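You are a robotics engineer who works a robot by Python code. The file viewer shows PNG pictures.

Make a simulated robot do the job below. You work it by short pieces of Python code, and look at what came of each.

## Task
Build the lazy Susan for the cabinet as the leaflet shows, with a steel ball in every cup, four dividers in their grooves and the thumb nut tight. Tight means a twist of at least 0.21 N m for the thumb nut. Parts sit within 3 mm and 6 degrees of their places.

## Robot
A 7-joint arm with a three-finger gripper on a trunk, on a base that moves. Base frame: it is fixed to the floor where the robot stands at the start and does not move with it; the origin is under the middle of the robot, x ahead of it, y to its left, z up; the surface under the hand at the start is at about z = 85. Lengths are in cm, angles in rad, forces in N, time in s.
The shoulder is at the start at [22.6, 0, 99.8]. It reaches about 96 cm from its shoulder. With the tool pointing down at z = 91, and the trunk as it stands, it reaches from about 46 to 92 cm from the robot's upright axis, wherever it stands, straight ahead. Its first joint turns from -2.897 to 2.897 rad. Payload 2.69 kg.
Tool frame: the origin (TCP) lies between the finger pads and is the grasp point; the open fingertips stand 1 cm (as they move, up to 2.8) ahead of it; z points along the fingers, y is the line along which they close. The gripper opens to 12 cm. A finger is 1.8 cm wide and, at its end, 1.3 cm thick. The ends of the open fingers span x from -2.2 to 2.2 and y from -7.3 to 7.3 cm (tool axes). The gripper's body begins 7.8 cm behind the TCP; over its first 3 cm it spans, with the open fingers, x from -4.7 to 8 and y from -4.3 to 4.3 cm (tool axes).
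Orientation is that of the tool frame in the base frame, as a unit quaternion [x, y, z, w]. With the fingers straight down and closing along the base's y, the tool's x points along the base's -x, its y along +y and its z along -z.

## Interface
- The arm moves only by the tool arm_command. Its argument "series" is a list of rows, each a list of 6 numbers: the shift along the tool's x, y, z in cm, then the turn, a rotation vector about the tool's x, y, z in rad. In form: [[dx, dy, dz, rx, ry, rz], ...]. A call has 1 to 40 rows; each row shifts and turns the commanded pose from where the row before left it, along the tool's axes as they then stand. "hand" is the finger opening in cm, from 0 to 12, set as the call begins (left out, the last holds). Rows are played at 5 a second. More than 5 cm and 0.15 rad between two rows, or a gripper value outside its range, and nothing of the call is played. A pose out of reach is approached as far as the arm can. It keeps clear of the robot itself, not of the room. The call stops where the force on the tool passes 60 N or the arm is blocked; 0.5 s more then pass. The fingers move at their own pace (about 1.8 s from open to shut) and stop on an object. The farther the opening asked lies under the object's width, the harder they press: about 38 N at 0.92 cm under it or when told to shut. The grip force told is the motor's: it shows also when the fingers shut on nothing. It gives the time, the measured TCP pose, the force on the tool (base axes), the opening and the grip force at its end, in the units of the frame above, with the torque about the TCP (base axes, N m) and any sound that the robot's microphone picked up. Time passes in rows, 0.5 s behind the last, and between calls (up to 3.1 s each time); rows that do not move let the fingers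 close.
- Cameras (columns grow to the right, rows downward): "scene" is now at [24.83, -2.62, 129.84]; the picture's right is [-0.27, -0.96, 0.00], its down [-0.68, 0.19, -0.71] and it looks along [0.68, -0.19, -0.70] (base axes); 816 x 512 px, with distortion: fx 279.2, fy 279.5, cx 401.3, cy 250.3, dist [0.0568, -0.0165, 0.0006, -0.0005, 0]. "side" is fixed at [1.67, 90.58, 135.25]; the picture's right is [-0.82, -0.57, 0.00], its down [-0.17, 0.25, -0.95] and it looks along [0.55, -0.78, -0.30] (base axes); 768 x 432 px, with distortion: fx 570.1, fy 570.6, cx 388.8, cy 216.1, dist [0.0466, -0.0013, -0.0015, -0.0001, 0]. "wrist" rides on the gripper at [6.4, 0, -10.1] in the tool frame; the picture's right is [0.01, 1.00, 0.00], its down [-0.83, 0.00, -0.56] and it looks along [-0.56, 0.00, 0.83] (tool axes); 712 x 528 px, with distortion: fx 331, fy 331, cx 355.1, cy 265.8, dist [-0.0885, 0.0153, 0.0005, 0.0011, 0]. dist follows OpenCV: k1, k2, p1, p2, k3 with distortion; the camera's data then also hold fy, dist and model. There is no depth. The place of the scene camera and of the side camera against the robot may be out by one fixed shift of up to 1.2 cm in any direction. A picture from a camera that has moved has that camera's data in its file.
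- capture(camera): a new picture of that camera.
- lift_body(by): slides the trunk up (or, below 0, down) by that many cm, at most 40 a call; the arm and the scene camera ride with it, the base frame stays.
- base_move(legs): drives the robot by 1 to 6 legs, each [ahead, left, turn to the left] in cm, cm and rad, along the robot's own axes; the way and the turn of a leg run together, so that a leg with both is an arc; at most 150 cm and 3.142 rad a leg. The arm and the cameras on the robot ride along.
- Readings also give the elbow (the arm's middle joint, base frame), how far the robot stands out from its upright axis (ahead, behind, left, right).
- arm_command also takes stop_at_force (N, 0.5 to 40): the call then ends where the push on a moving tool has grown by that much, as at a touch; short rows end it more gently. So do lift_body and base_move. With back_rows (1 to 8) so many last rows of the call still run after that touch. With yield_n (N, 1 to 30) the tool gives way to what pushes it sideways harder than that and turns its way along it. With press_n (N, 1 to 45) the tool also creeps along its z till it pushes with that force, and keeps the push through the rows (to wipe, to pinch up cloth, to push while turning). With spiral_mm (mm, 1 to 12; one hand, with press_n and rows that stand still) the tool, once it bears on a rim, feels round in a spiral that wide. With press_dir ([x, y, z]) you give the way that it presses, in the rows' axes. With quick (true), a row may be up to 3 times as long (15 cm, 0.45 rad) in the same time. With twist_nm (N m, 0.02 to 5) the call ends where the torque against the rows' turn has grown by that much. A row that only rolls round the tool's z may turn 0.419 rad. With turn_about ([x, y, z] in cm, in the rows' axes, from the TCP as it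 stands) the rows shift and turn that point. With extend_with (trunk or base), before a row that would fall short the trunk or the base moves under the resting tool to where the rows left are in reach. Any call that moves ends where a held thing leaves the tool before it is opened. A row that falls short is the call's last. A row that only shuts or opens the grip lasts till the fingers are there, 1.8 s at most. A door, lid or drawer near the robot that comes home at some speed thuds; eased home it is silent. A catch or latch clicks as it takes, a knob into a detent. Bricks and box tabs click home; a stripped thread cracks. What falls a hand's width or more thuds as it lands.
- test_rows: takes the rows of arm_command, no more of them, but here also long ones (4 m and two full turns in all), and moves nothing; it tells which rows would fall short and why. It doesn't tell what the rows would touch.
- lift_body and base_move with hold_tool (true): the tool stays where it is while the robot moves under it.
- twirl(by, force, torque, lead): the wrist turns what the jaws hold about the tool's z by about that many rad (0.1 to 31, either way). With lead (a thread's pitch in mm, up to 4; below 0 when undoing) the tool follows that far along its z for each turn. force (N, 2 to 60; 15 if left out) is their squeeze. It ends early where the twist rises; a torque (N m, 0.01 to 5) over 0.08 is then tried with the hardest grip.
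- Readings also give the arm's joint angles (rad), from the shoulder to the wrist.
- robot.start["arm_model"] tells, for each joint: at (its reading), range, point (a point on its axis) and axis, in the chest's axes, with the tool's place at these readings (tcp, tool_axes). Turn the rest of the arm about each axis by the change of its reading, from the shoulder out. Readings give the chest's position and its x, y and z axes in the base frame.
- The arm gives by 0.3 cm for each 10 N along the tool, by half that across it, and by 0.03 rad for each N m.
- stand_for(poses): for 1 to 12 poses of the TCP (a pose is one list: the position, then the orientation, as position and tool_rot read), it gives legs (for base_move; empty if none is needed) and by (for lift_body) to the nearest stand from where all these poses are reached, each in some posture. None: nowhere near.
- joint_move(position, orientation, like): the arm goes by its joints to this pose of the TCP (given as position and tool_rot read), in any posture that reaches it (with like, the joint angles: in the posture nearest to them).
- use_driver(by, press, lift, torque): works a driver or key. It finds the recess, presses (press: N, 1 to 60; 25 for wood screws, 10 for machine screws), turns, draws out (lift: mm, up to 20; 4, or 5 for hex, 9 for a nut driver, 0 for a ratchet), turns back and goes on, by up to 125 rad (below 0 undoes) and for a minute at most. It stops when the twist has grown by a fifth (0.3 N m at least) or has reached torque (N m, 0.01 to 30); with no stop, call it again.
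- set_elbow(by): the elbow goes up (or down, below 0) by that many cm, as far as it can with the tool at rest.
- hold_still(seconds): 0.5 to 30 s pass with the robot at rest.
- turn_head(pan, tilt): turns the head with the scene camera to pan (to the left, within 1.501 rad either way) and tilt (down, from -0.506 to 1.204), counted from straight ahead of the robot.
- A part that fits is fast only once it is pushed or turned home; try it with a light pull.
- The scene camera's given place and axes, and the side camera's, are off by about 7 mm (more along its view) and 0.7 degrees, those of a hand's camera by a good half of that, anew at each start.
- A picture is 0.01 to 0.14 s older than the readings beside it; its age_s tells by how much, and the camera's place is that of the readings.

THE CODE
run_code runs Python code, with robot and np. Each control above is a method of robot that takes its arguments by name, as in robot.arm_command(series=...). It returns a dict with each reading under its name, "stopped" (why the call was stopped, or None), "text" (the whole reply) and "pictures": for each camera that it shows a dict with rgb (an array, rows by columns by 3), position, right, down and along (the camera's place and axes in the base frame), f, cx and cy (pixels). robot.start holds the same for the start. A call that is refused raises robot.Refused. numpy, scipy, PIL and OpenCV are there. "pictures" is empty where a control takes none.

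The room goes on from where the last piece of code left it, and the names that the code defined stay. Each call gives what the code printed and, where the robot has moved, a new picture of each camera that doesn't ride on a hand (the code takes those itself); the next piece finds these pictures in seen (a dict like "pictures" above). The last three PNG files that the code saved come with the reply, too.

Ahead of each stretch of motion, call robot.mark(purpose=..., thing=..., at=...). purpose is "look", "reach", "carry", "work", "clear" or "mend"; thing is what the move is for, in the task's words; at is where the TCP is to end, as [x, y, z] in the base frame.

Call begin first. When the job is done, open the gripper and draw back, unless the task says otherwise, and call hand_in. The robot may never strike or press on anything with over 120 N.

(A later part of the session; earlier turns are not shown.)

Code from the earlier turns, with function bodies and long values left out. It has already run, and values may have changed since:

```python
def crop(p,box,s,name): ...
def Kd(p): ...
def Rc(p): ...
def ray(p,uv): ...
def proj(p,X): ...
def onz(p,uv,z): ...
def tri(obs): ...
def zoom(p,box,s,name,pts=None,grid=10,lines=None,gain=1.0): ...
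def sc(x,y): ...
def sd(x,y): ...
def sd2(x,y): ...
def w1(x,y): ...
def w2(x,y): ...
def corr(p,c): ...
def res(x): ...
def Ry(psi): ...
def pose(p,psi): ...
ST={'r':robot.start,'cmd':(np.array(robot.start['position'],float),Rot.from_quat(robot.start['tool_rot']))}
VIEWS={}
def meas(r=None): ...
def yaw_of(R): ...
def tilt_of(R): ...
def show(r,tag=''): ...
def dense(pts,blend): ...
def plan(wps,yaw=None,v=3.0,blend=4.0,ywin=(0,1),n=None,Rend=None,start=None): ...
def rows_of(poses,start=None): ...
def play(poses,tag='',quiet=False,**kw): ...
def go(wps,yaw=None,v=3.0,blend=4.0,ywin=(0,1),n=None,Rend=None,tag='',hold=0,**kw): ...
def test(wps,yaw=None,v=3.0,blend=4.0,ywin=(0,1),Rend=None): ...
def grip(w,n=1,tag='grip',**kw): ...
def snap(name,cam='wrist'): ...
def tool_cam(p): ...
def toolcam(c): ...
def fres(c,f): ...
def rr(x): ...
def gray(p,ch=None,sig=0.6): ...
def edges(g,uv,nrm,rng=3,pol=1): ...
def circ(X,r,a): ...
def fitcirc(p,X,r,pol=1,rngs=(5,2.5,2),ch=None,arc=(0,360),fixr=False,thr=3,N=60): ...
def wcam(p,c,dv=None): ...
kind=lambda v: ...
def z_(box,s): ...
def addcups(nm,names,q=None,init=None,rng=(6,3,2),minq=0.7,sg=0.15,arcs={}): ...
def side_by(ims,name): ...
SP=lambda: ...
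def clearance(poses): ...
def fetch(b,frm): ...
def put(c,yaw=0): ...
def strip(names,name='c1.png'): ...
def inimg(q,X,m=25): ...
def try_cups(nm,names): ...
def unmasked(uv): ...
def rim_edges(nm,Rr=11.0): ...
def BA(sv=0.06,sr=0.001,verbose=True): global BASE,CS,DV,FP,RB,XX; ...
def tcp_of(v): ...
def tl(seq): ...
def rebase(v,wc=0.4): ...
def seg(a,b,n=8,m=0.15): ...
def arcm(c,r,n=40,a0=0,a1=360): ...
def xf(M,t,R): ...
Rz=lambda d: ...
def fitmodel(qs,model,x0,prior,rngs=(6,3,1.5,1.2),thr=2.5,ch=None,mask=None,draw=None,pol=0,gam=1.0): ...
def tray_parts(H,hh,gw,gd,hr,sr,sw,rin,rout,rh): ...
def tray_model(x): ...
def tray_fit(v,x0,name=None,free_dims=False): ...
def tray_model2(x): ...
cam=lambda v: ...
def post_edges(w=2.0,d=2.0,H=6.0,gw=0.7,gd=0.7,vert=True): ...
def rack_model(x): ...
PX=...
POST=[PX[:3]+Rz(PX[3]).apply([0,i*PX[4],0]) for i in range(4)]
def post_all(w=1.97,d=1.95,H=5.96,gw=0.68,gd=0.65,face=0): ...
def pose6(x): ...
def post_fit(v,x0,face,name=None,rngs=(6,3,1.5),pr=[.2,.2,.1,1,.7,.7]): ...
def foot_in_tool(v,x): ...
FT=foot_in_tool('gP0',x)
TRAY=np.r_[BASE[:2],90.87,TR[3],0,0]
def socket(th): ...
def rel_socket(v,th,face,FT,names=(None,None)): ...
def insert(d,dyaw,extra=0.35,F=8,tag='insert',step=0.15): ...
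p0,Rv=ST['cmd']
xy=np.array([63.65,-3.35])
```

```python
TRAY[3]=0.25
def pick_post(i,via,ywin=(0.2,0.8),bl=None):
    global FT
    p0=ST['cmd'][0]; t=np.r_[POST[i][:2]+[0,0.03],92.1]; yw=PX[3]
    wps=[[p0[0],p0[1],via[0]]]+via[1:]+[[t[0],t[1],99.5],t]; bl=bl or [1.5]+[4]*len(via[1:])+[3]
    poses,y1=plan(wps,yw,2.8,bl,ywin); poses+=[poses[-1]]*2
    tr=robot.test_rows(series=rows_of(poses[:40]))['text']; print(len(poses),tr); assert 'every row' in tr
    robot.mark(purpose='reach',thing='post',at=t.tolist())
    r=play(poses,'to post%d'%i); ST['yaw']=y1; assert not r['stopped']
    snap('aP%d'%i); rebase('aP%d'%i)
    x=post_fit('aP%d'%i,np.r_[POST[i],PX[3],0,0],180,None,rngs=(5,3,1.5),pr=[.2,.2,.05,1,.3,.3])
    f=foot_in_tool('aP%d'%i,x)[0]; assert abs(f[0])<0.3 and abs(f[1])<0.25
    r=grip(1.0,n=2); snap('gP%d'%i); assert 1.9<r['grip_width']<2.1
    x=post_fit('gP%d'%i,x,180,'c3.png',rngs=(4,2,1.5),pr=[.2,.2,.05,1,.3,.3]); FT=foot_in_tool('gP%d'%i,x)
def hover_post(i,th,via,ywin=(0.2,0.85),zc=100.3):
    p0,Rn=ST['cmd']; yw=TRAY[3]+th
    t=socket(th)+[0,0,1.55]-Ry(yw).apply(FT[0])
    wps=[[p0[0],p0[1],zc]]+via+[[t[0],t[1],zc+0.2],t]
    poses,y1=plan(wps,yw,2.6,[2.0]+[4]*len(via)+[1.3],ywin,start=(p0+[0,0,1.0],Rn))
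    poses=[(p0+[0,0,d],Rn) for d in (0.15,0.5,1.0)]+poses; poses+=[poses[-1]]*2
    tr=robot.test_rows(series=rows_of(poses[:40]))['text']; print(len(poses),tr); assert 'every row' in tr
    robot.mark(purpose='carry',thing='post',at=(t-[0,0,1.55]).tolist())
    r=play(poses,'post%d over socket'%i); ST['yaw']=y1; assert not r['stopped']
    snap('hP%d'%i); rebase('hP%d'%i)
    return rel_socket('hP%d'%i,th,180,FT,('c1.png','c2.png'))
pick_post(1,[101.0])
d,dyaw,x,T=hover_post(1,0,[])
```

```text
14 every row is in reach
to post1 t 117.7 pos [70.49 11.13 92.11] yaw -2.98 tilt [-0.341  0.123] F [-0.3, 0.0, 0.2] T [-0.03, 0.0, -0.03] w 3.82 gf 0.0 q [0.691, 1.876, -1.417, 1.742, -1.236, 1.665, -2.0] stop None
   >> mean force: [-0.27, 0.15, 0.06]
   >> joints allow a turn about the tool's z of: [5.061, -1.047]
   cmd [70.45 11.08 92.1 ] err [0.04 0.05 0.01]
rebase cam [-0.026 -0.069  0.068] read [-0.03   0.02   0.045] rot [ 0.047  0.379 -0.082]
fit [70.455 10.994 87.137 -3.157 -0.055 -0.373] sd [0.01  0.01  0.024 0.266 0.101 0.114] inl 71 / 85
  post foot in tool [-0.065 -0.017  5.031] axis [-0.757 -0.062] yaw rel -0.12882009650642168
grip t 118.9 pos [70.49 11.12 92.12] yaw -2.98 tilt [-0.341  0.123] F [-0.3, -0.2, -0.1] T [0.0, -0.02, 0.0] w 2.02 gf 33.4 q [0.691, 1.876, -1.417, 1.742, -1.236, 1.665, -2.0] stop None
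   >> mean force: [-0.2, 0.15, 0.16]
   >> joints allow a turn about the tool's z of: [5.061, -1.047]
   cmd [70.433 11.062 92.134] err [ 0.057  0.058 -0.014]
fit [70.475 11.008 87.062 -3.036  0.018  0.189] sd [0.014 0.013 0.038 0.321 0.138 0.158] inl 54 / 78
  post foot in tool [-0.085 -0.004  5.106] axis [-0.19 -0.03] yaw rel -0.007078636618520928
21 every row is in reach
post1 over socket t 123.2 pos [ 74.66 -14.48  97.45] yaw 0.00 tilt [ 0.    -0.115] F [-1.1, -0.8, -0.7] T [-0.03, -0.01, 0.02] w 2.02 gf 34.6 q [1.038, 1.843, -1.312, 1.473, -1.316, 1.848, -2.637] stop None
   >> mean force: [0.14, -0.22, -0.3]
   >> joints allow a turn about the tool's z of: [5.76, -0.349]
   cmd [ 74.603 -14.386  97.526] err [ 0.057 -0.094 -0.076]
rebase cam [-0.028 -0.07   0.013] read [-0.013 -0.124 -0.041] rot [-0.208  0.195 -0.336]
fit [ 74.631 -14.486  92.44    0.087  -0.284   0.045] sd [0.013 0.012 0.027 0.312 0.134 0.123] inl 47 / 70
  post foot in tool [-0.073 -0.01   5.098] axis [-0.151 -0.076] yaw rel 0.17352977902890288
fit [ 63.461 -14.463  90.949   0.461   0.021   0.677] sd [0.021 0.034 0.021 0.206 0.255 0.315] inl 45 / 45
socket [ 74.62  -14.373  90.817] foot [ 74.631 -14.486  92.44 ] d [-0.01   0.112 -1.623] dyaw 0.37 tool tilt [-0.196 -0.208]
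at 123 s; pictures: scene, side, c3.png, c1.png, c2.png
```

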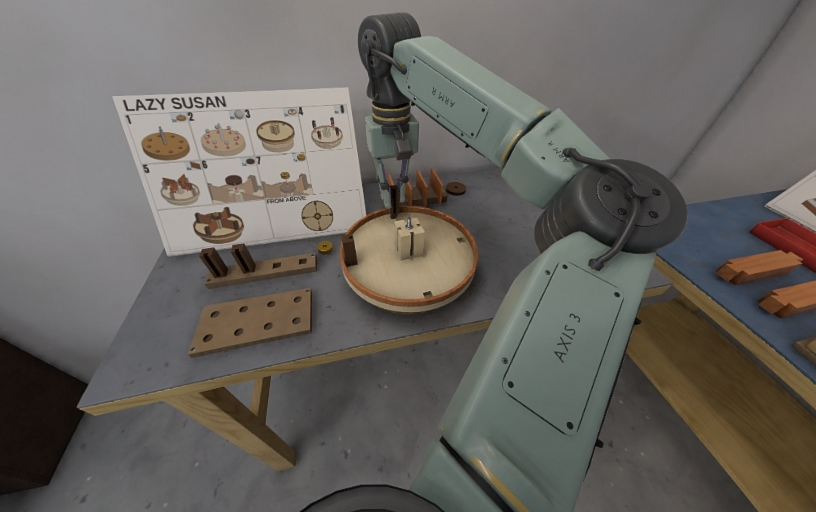

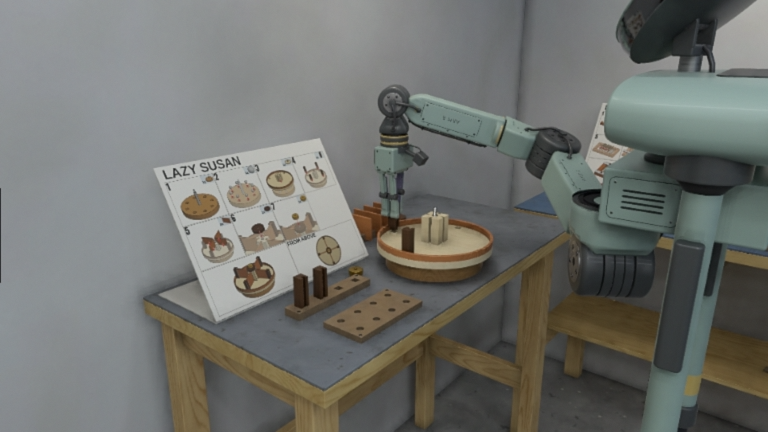

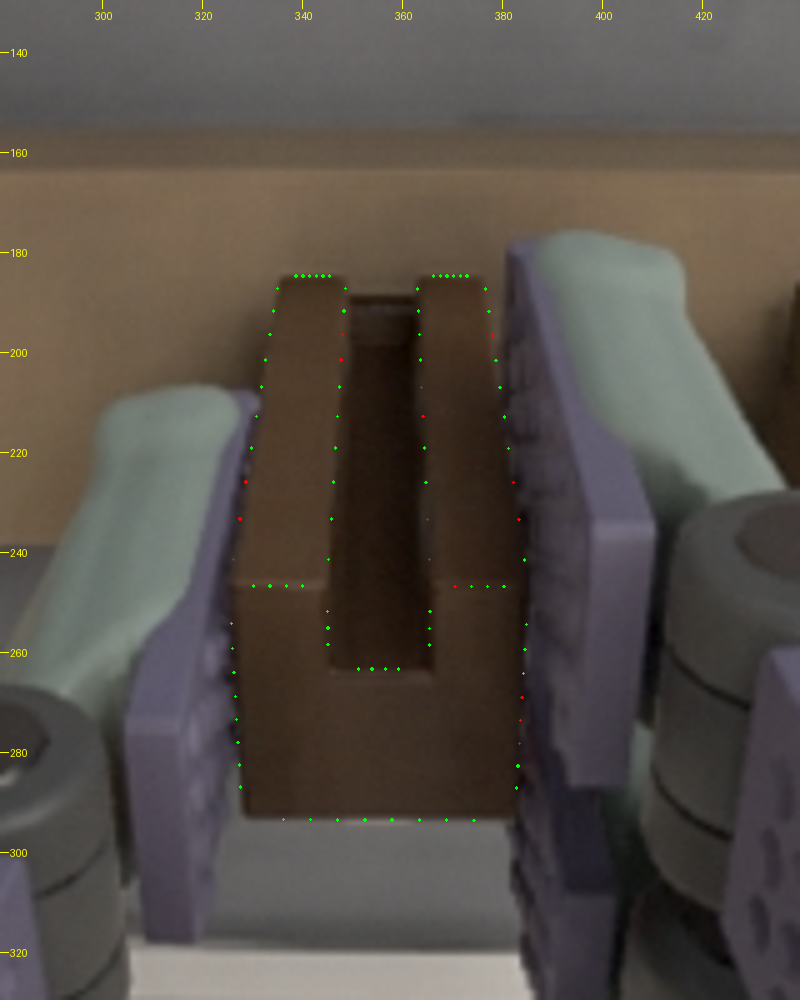

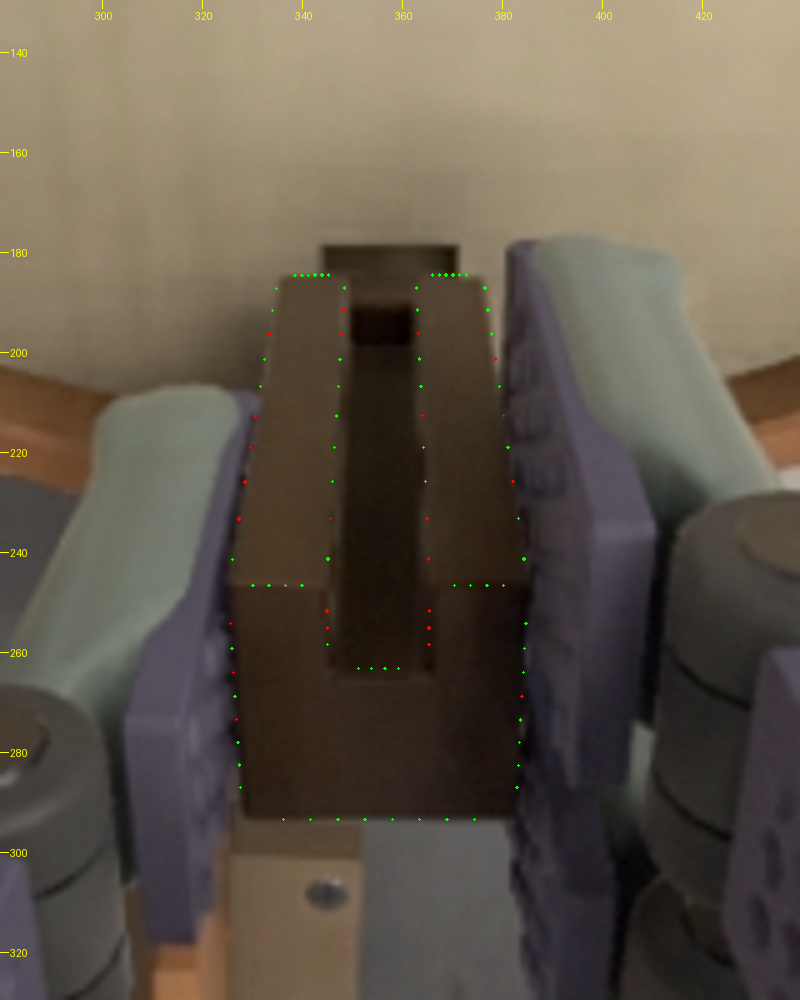

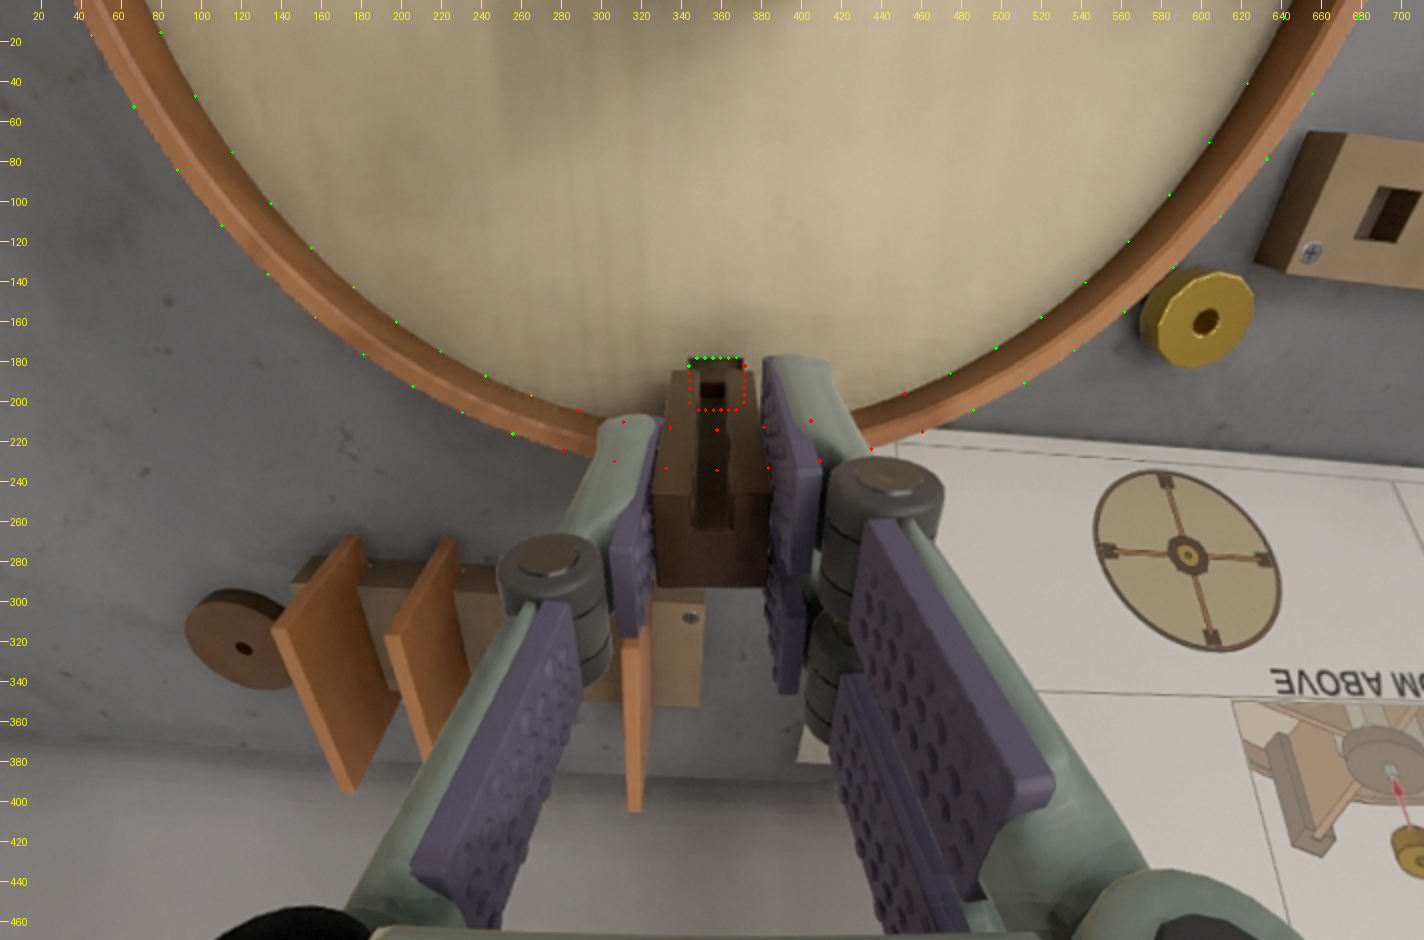

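```python
d=np.array([-0.015,0.08,-1.56])
robot.mark(purpose='work',thing='post',at=(ST['cmd'][0]+d).tolist())
zseat=ST['cmd'][0][2]+d[2]
r=insert(d,0.3,extra=0.85,F=14)
snap('iP1'); d2,dyaw2,x,T=rel_socket('iP1',0,180,FT,('c1.png',None))
```

```text
insert t 127.2 pos [ 74.71 -14.25  96.04] yaw 0.46 tilt [0.113 0.344] F [0.6, 0.5, 2.1] T [-0.02, -0.02, -0.03] w 2.02 gf 34.6 q [1.047, 1.82, -1.321, 1.497, -1.328, 1.826, -2.637] stop stopped in row 17: the force on the tool changed by as much as was asked; the commanded pose now lies on the row's line, as far along as the tool got
   >> joints allow a turn about the tool's z of: [5.76, -0.349]
   >> stopped in row 17: the force on the tool changed by as much as was asked; the commanded pose now lies on the row's line, as far along as the tool got
   cmd [ 74.71 -14.25  96.04] err [0. 0. 0.]
  left to seat 0.11615386139426676
fit [ 74.722 -14.278  90.969   0.312  -0.059   0.365] sd [0.011 0.01  0.027 0.283 0.112 0.139] inl 54 / 71
  post foot in tool [-0.056 -0.022  5.092] axis [ 0.465 -0.292] yaw rel -0.14019712802908818
fit [ 63.53  -14.41   90.828   0.251   0.081   0.008] sd [0.035 0.036 0.014 1.5   0.244 0.289] inl 38 / 38
socket [ 74.69  -14.361  90.827] foot [ 74.722 -14.278  90.969] d [-0.032 -0.083 -0.142] dyaw -0.06 tool tilt [0.097 0.237]
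at 127 s; pictures: scene, side, c1.png
```

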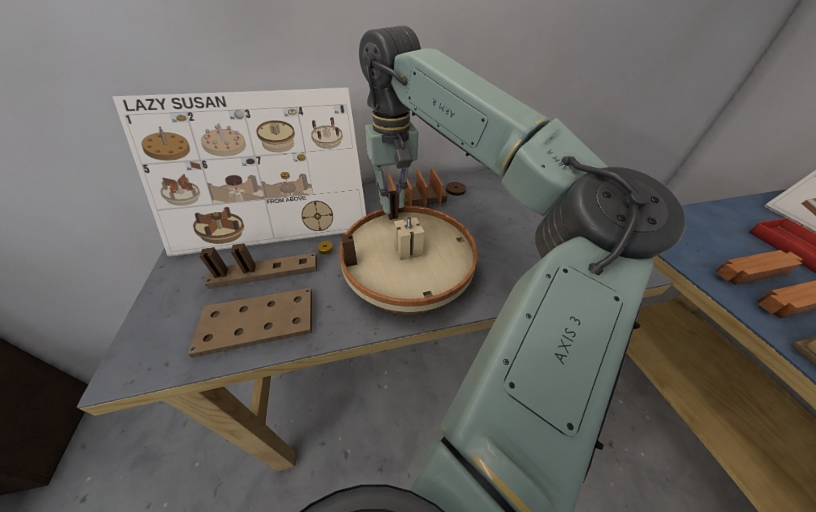

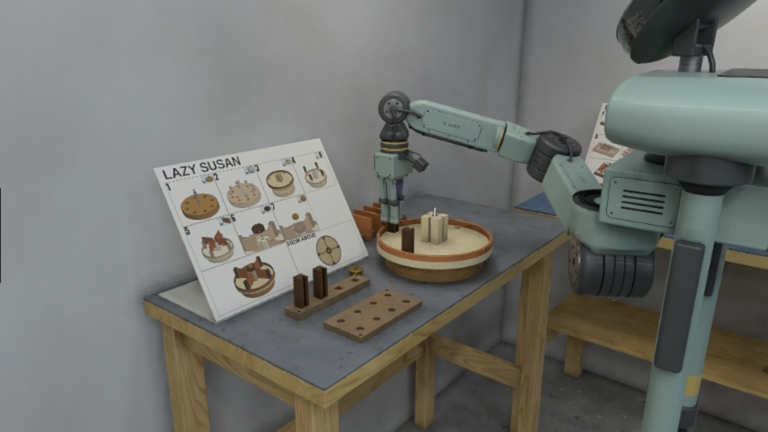

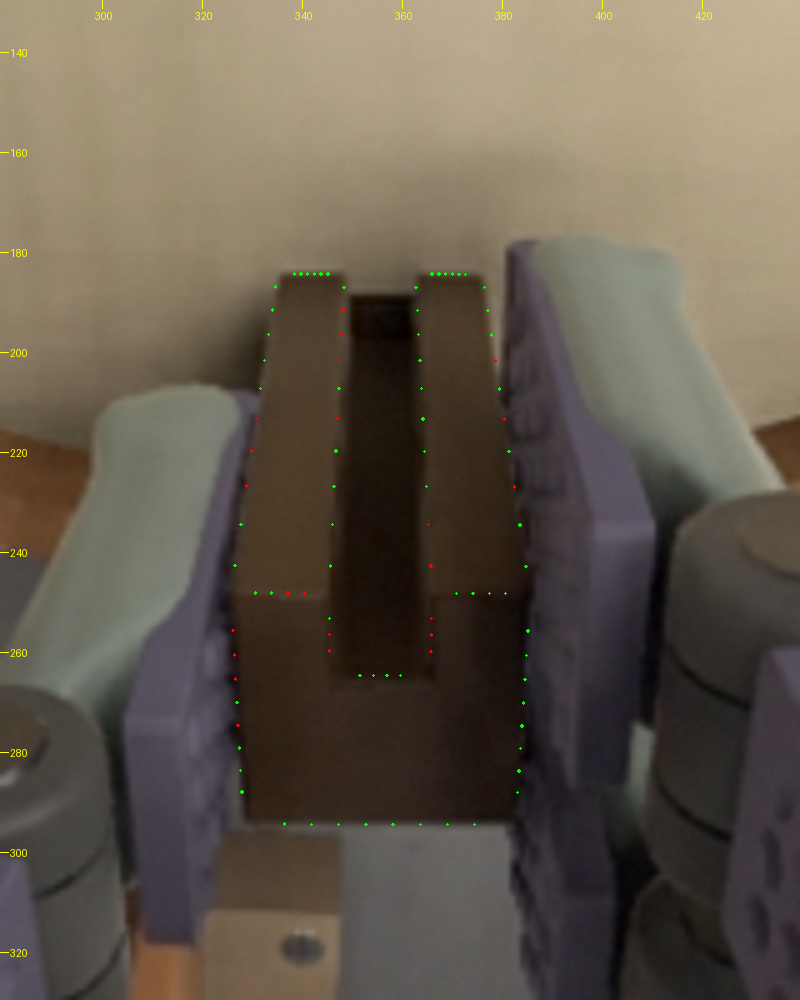

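```python
p0,Rv=ST['cmd']
r=play([(p0+[0,0,z],Rv) for z in (0.12,0.25,0.25,0.25,0.25)],'pull')
snap('iP1c'); rel_socket('iP1c',0,180,FT,('c1.png',None));
```

```text
pull t 128.3 pos [ 74.68 -14.28  96.18] yaw 0.46 tilt [-0.001  0.344] F [0.8, 0.3, -0.7] T [0.03, 0.02, 0.0] w 2.02 gf 34.2 q [1.049, 1.822, -1.319, 1.496, -1.326, 1.829, -2.639] stop None
   >> mean force: [-0.05, -0.07, -0.05]
   >> joints allow a turn about the tool's z of: [5.76, -0.349]
   cmd [ 74.575 -14.363  96.325] err [ 0.105  0.083 -0.145]
fit [ 74.683 -14.342  91.008   0.353  -0.045   0.467] sd [0.011 0.01  0.026 0.278 0.108 0.134] inl 60 / 72
  post foot in tool [-0.057 -0.021  5.095] axis [ 0.493 -0.266] yaw rel -0.07958229784715098
fit [ 63.517 -14.437  90.753   0.25   -0.003   0.013] sd [0.034 0.032 0.013 1.5   0.218 0.289] inl 38 / 38
socket [ 74.677 -14.388  90.75 ] foot [ 74.683 -14.342  91.008] d [-0.007 -0.046 -0.258] dyaw -0.10 tool tilt [0.024 0.225]
at 128 s; pictures: scene, side, c1.png
```

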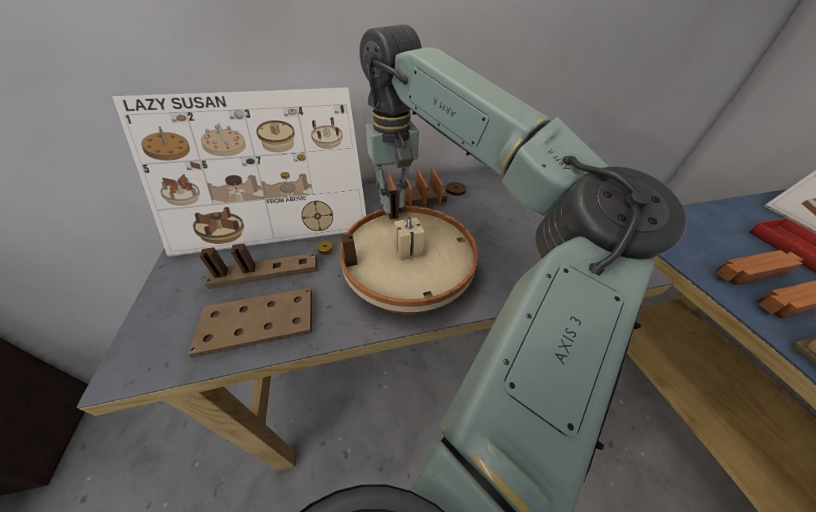

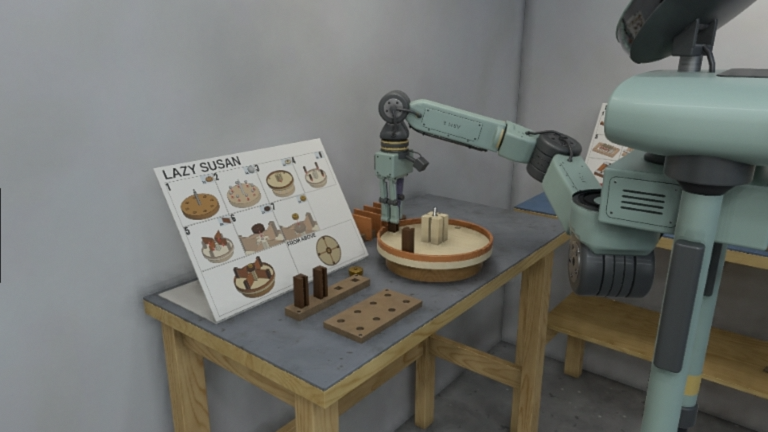

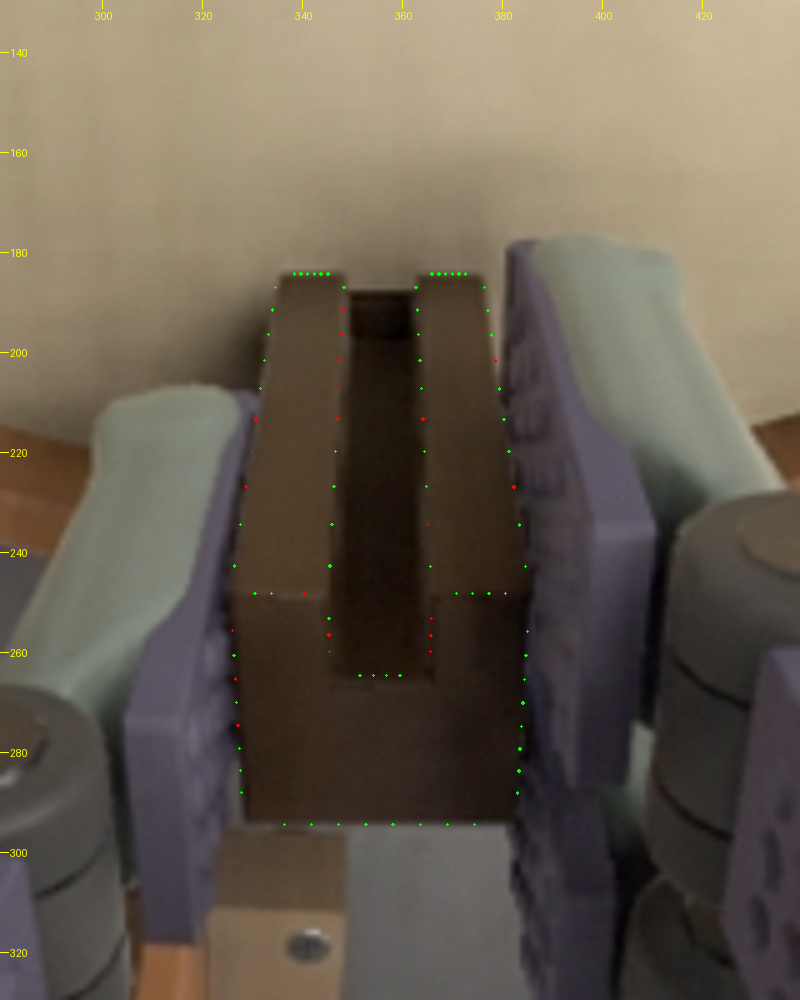

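```python
r=play([(p0+[0,0,z],Rv) for z in (0.05,-0.12,-0.22,-0.22)],'seat')
robot.mark(purpose='clear',thing='post',at=p0.tolist())
r=grip(3.8,n=1); snap('rP1'); rebase('rP1',0.4)
TRAY[3]=0.5
pick_post(2,[101.0])
d,dyaw,x,T=hover_post(2,-90,[[69,-14.4,103.6]],zc=103.0)
```

```text
seat t 129.2 pos [ 74.7  -14.25  96.03] yaw 0.46 tilt [0.343 0.231] F [0.5, 0.1, 6.0] T [-0.06, -0.01, 0.01] w 2.02 gf 34.2 q [1.051, 1.819, -1.321, 1.503, -1.33, 1.824, -2.635] stop None
   >> joints allow a turn about the tool's z of: [5.76, -0.349]
   cmd [ 74.575 -14.363  95.855] err [0.125 0.113 0.175]
grip t 130.4 pos [ 74.72 -14.21  95.98] yaw 0.46 tilt [0.342 0.345] F [-0.1, -0.7, 0.2] T [0.02, 0.0, 0.03] w 3.79 gf 0.0 q [1.051, 1.819, -1.321, 1.503, -1.328, 1.824, -2.635] stop None
   >> mean force: [0.05, 0.06, 0.0]
   >> joints allow a turn about the tool's z of: [5.76, -0.349]
   cmd [ 74.575 -14.363  95.855] err [0.145 0.153 0.125]
rebase cam [0.074 0.1   0.154] read [0.075 0.123 0.16 ] rot [ 0.155 -0.168  0.156]
19 every row is in reach
to post2 t 134.3 pos [70.74 16.2  91.89] yaw -2.64 tilt [0.234 0.224] F [0.1, 0.7, 0.5] T [-0.02, 0.03, -0.02] w 3.79 gf 0.2 q [0.565, 1.873, -1.435, 1.693, -1.253, 1.658, -1.932] stop None
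   >> mean force: [0.41, 0.35, -0.05]
   >> joints allow a turn about the tool's z of: [5.061, -1.047]
   cmd [70.707 16.072 92.1  ] err [ 0.033  0.128 -0.21 ]
rebase cam [-0.242  0.034 -0.207] read [-0.037  0.098 -0.175] rot [ 0.08  -0.125  0.184]
fit [70.569 16.018 86.993 -2.926 -0.147 -0.194] sd [0.01  0.01  0.025 0.243 0.1   0.141] inl 75 / 89
  post foot in tool [-0.098 -0.09   4.9  ] axis [-0.08  -0.224] yaw rel -0.16336802625818203
grip t 135.7 pos [70.74 16.19 91.9 ] yaw -2.64 tilt [0.234 0.224] F [0.3, 0.0, -0.4] T [0.01, 0.01, 0.03] w 2.0 gf 33.8 q [0.565, 1.873, -1.435, 1.695, -1.253, 1.658, -1.932] stop None
   >> mean force: [-0.11, -0.19, 0.17]
   >> joints allow a turn about the tool's z of: [5.061, -1.047]
   cmd [70.617 16.11  91.985] err [ 0.123  0.08  -0.085]
fit [70.564 16.076 87.006 -2.832 -0.305  0.015] sd [0.012 0.012 0.031 0.308 0.134 0.167] inl 55 / 80
  post foot in tool [-0.09  -0.018  4.898] axis [ 0.121 -0.38 ] yaw rel -0.0659799270542143
30 every row is in reach
post2 over socket t 141.8 pos [ 63.78 -25.48  97.23] yaw -89.51 tilt [-0.079 -0.406] F [-0.1, -0.2, -0.5] T [-0.01, -0.01, 0.02] w 2.0 gf 34.0 q [1.475, 1.923, -1.326, 1.703, -1.187, 1.752, -1.272] stop None
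   >> mean force: [-0.42, -0.02, -0.4]
   >> joints allow a turn about the tool's z of: [0.349, -1.745]
   cmd [ 63.644 -25.508  97.318] err [ 0.136  0.028 -0.088]
rebase cam [-0.068 -0.03   0.   ] read [ 0.066 -0.002 -0.053] rot [-0.162  0.158 -0.017]
fit [ 63.56  -25.653  92.369 -89.4     0.274   0.274] sd [0.012 0.012 0.025 0.265 0.123 0.124] inl 56 / 78
  post foot in tool [-0.1   -0.003  4.95 ] axis [ 0.437 -0.113] yaw rel 0.1163812805336164
fit [ 63.471 -14.374  90.876   0.664   0.867  -0.032] sd [0.033 0.02  0.018 0.222 0.284 0.242] inl 44 / 46
socket [ 63.601 -25.532  90.707] foot [ 63.56  -25.653  92.369] d [ 0.041  0.121 -1.661] dyaw 0.06 tool tilt [-0.158 -0.162]
at 142 s; pictures: scene, side, c3.png, c1.png, c2.png
```

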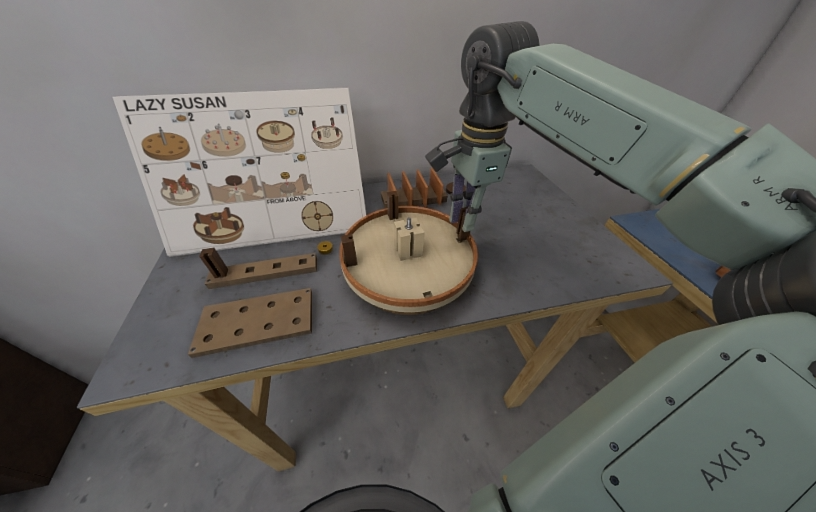

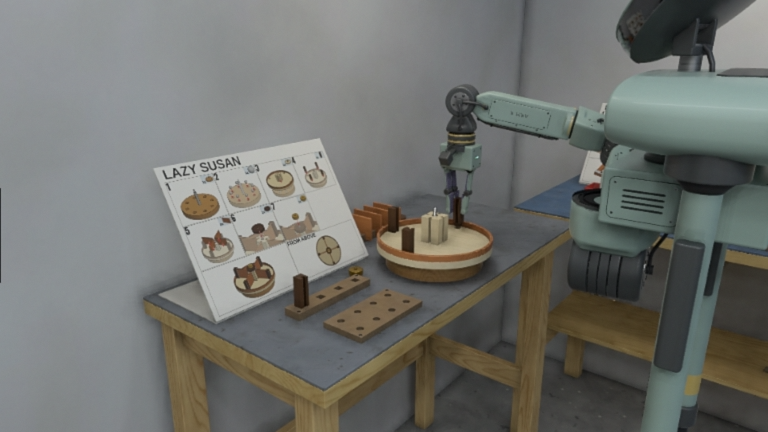

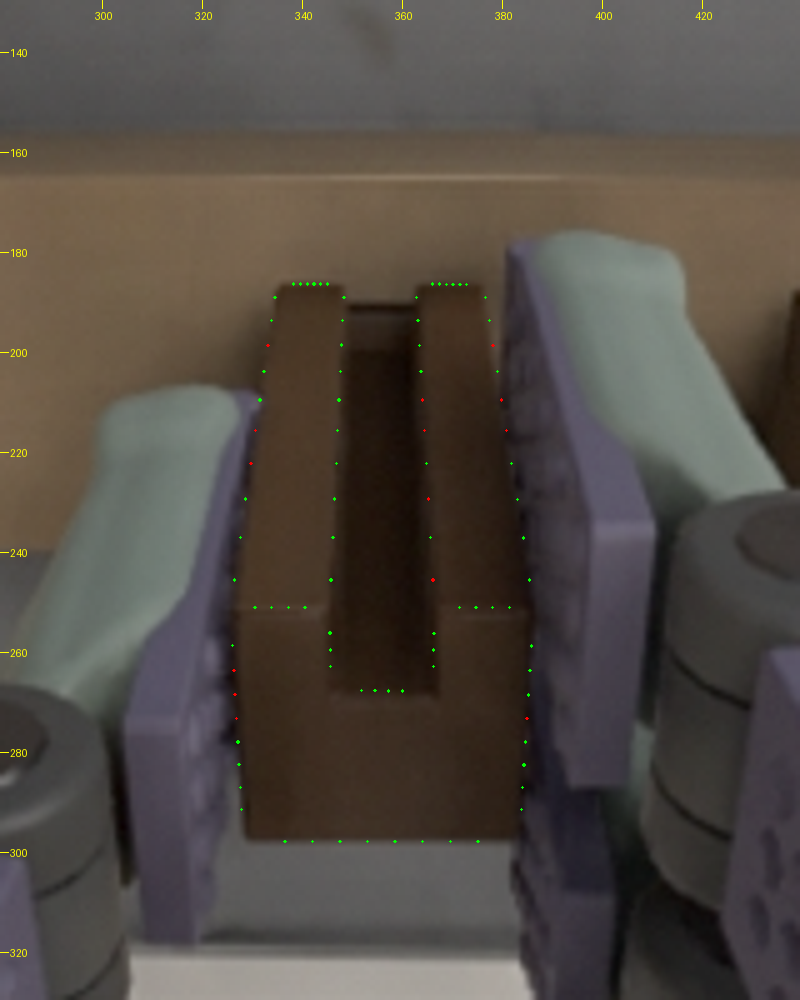

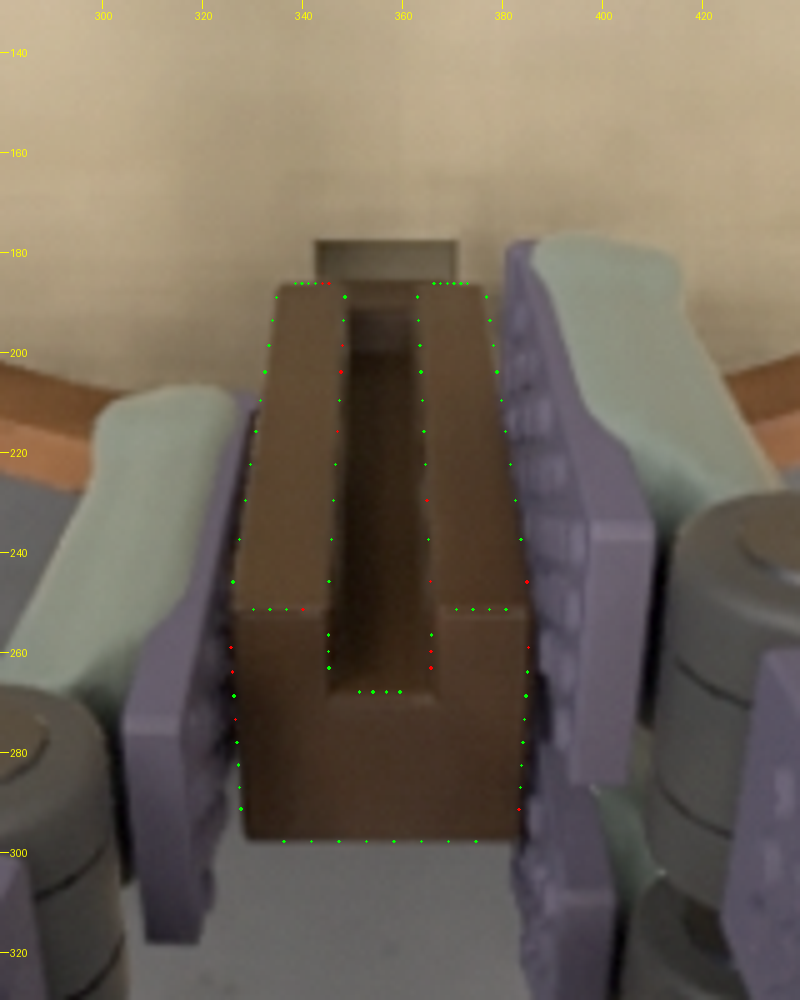

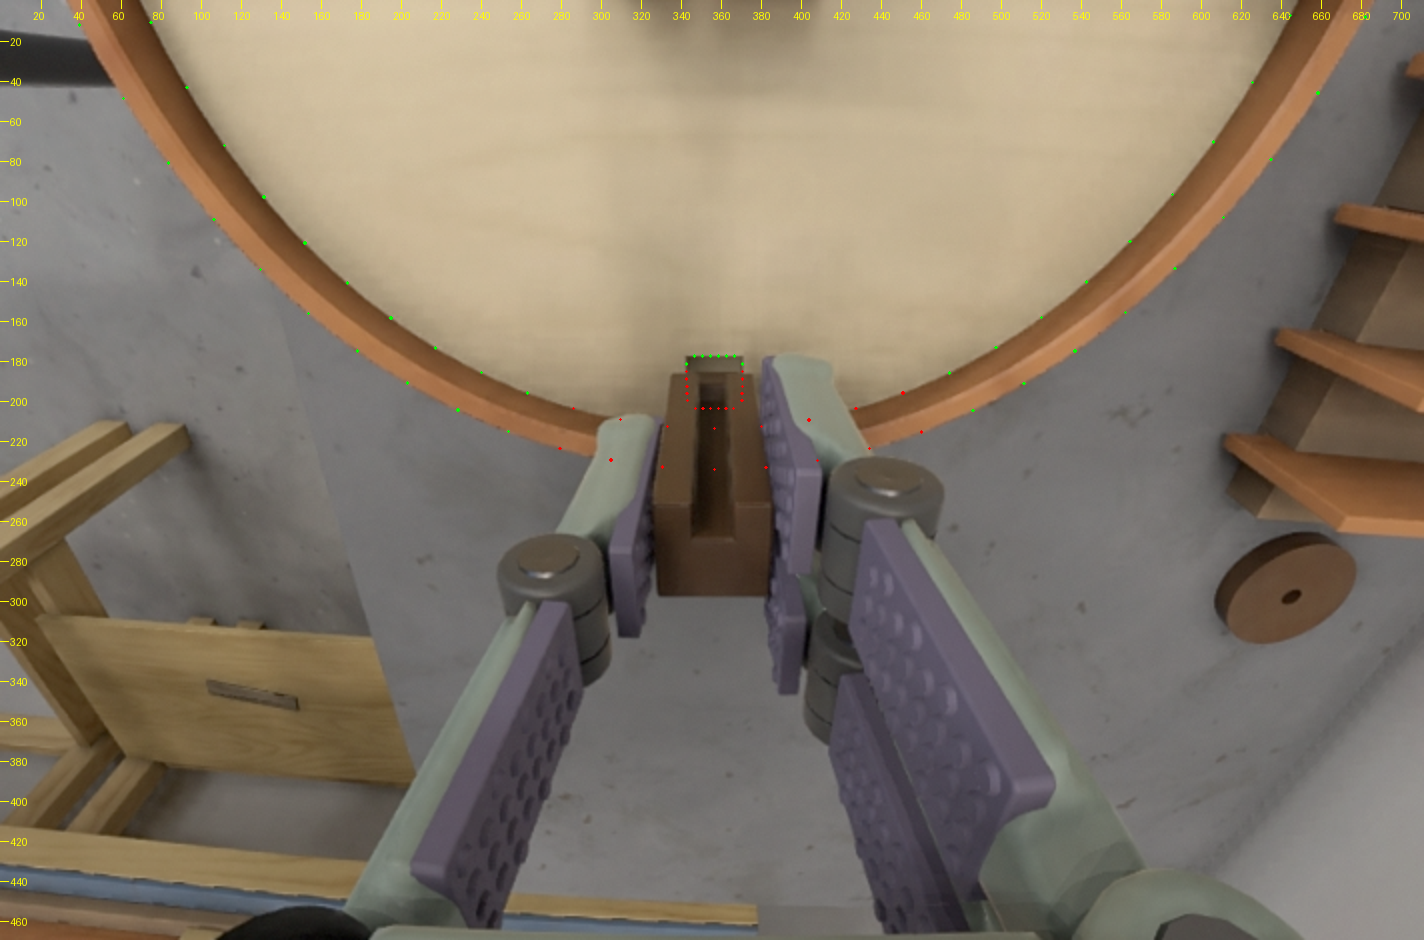

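```python
d=np.array([0.03,0.125,-1.48])
robot.mark(purpose='work',thing='post',at=(ST['cmd'][0]+d).tolist())
r=insert(d,0.06,extra=0.6,F=7)
snap('iP2'); d2,dyaw2,x,T=rel_socket('iP2',-90,180,FT,('c1.png',None))
if abs(d2[2])<0.28:
    robot.mark(purpose='clear',thing='post',at=ST['cmd'][0].tolist())
    r=grip(3.8,n=1); snap('rP2'); rebase('rP2',0.3)
    zoom(VIEWS['rP2'],(280,130,440,330),5,'c2.png',gain=1.3)
```

```text
insert t 145.3 pos [ 63.75 -25.34  95.97] yaw -89.51 tilt [0.161 0.163] F [0.4, -0.1, 0.9] T [0.0, 0.0, -0.03] w 2.0 gf 34.0 q [1.478, 1.902, -1.34, 1.724, -1.201, 1.731, -1.264] stop stopped in row 15: the force on the tool changed by as much as was asked; the commanded pose now lies on the row's line, as far along as the tool got
   >> joints allow a turn about the tool's z of: [0.524, -1.745]
   >> stopped in row 15: the force on the tool changed by as much as was asked; the commanded pose now lies on the row's line, as far along as the tool got
   cmd [ 63.75 -25.34  95.97] err [0. 0. 0.]
  left to seat 0.18145913401752978
fit [ 63.624 -25.463  90.92  -89.58    0.618   0.104] sd [0.011 0.011 0.027 0.258 0.123 0.12 ] inl 59 / 76
  post foot in tool [-0.109 -0.004  4.952] axis [ 0.37  -0.121] yaw rel 0.04668144521761519
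fit [ 63.538 -14.283  90.79    0.504   0.008   0.074] sd [0.036 0.036 0.015 1.5   0.293 0.243] inl 36 / 36
socket [ 63.637 -25.442  90.788] foot [ 63.624 -25.463  90.92 ] d [ 0.013  0.021 -0.132] dyaw 0.08 tool tilt [0.02  0.249]
grip t 146.1 pos [ 63.85 -25.4   95.82] yaw -89.51 tilt [0.161 0.163] F [-0.1, 0.9, -0.1] T [0.0, 0.01, -0.02] w 3.8 gf 0.1 q [1.478, 1.901, -1.342, 1.726, -1.203, 1.73, -1.264] stop None
   >> mean force: [-0.21, 0.08, 0.62]
   >> joints allow a turn about the tool's z of: [0.524, -1.745]
   cmd [ 63.669 -25.394  96.005] err [ 0.181 -0.006 -0.185]
rebase cam [-0.041  0.053 -0.169] read [ 0.111 -0.036 -0.15 ] rot [ 0.219 -0.117 -0.124]
at 146 s; pictures: scene, side, c1.png, c2.png
```

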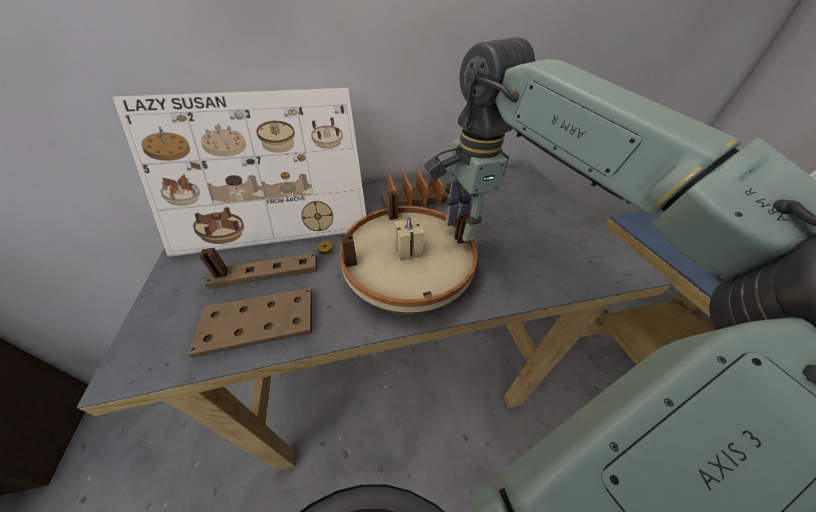

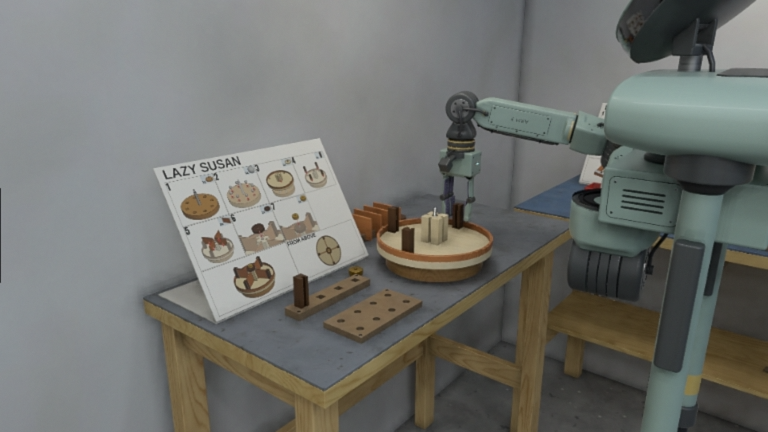

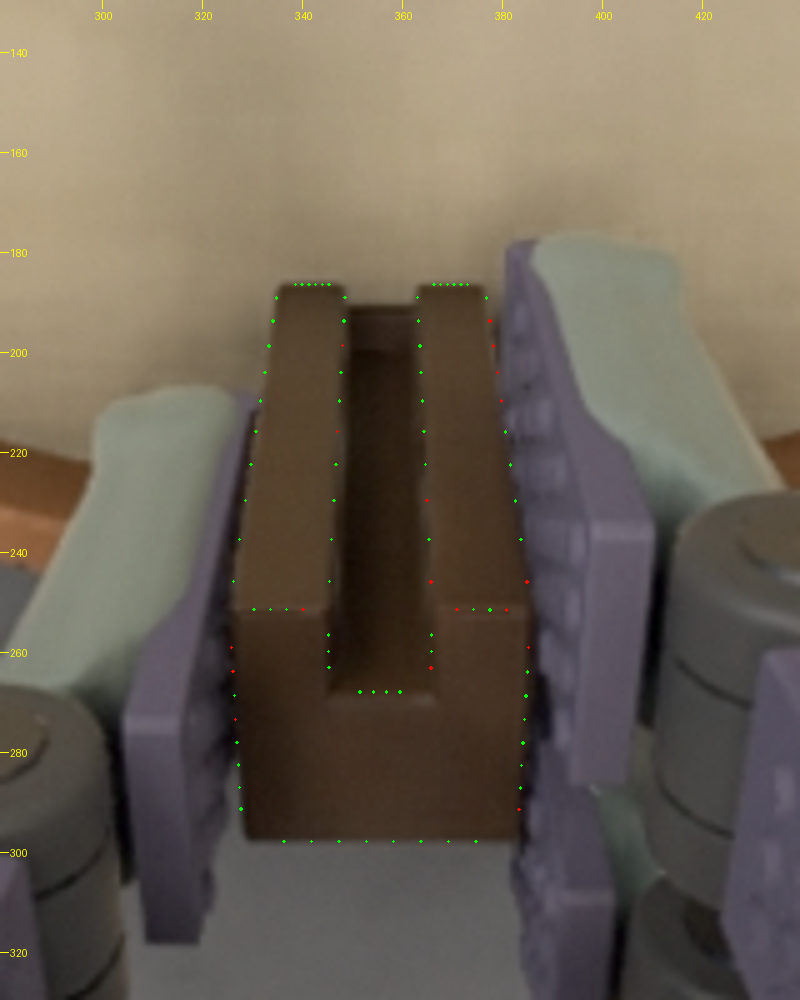

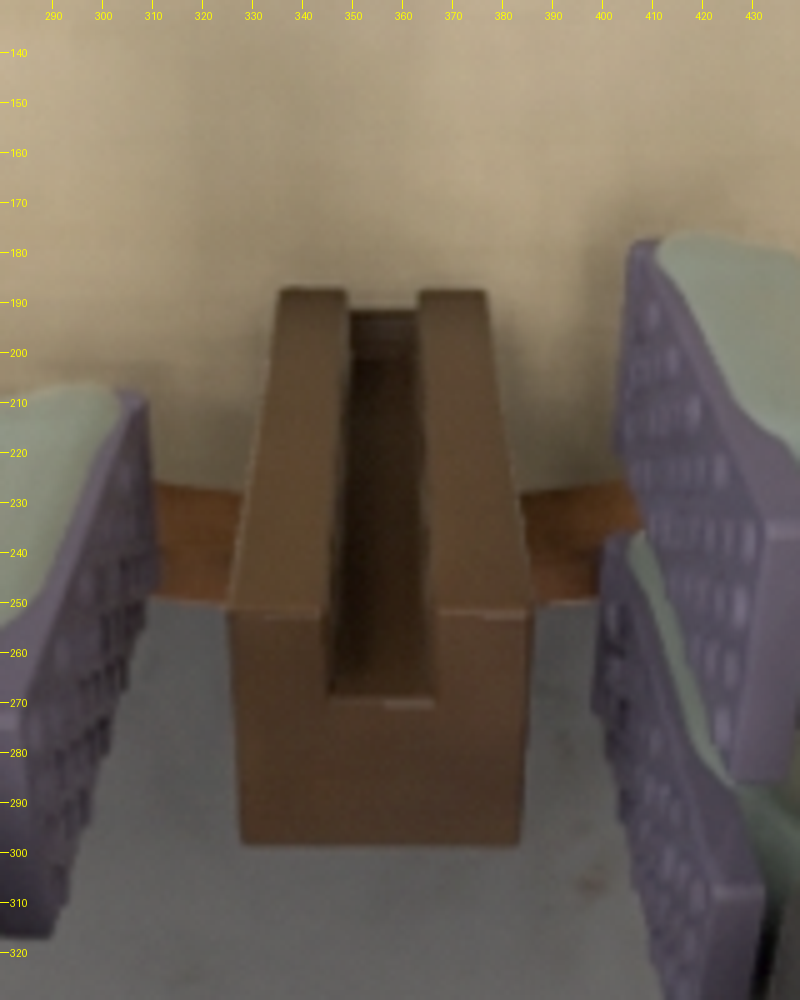

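```python
TRAY[3]=0.6
pick_post(3,[103.0,[67.5,-3,103.0]])
d,dyaw,x,T=hover_post(3,-180,[[56.5,0,101]],ywin=(0.13,0.88))
```

```text
26 every row is in reach
to post3 t 151.4 pos [71.02 21.01 91.99] yaw -3.09 tilt [-0.232 -0.108] F [-0.2, -0.5, 0.0] T [0.0, 0.02, -0.04] w 3.8 gf 0.1 q [0.426, 1.838, -1.428, 1.606, -1.293, 1.702, -1.869] stop None
   >> mean force: [0.69, 0.26, -0.32]
   >> joints allow a turn about the tool's z of: [4.887, -1.047]
   cmd [70.964 21.064 92.1  ] err [ 0.056 -0.054 -0.11 ]
rebase cam [-0.027 -0.004 -0.113] read [-0.014 -0.084 -0.075] rot [-0.045  0.301 -0.205]
fit [70.963 21.063 87.103 -2.934 -0.12  -0.085] sd [0.009 0.009 0.021 0.241 0.095 0.116] inl 80 / 92
  post foot in tool [-0.051  0.01   4.884] axis [-0.39  -0.054] yaw rel 0.2180614157747689
grip t 152.6 pos [71.02 21.   91.99] yaw -3.09 tilt [-0.229  0.006] F [-0.4, -0.2, -0.6] T [0.01, 0.02, 0.0] w 1.97 gf 34.0 q [0.426, 1.838, -1.428, 1.606, -1.293, 1.702, -1.869] stop None
   >> mean force: [0.26, -0.26, -0.1]
   >> joints allow a turn about the tool's z of: [4.887, -1.047]
   cmd [70.951 21.04  92.042] err [ 0.069 -0.04  -0.052]
fit [70.967 21.056 87.098 -3.299  0.032 -0.146] sd [0.01  0.013 0.025 0.272 0.131 0.124] inl 59 / 75
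  post foot in tool [-0.057  0.009  4.887] axis [-0.449  0.089] yaw rel -0.14748643759948799
35 every row is in reach
post3 over socket t 159.7 pos [ 52.56 -14.59  97.25] yaw -178.85 tilt [0.115 0.001] F [0.2, 0.0, -0.8] T [0.0, -0.01, 0.01] w 1.97 gf 33.8 q [1.655, 1.892, -1.096, 2.189, -1.031, 1.744, 0.642] stop None
   >> mean force: [0.0, -0.56, -0.03]
   >> joints allow a turn about the tool's z of: [0.175, -3.665]
   cmd [ 52.426 -14.546  97.307] err [ 0.134 -0.044 -0.057]
rebase cam [ 0.135 -0.069  0.048] read [ 0.064 -0.074 -0.022] rot [-0.04  -0.223  0.457]
fit [  52.547  -14.657   92.464 -178.634   -0.521   -0.042] sd [0.015 0.01  0.031 0.358 0.127 0.17 ] inl 53 / 75
  post foot in tool [-0.034  0.038  4.891] axis [-0.19   0.478] yaw rel 0.30920505616353466
fit [ 63.667 -14.334  90.988   1.091  -0.13   -0.451] sd [0.021 0.041 0.017 1.056 0.292 0.297] inl 39 / 40
socket [ 52.509 -14.546  90.901] foot [ 52.547 -14.657  92.464] d [-0.038  0.111 -1.564] dyaw -0.27 tool tilt [ 0.223 -0.04 ]
at 160 s; pictures: scene, side, c3.png, c1.png, c2.png
```

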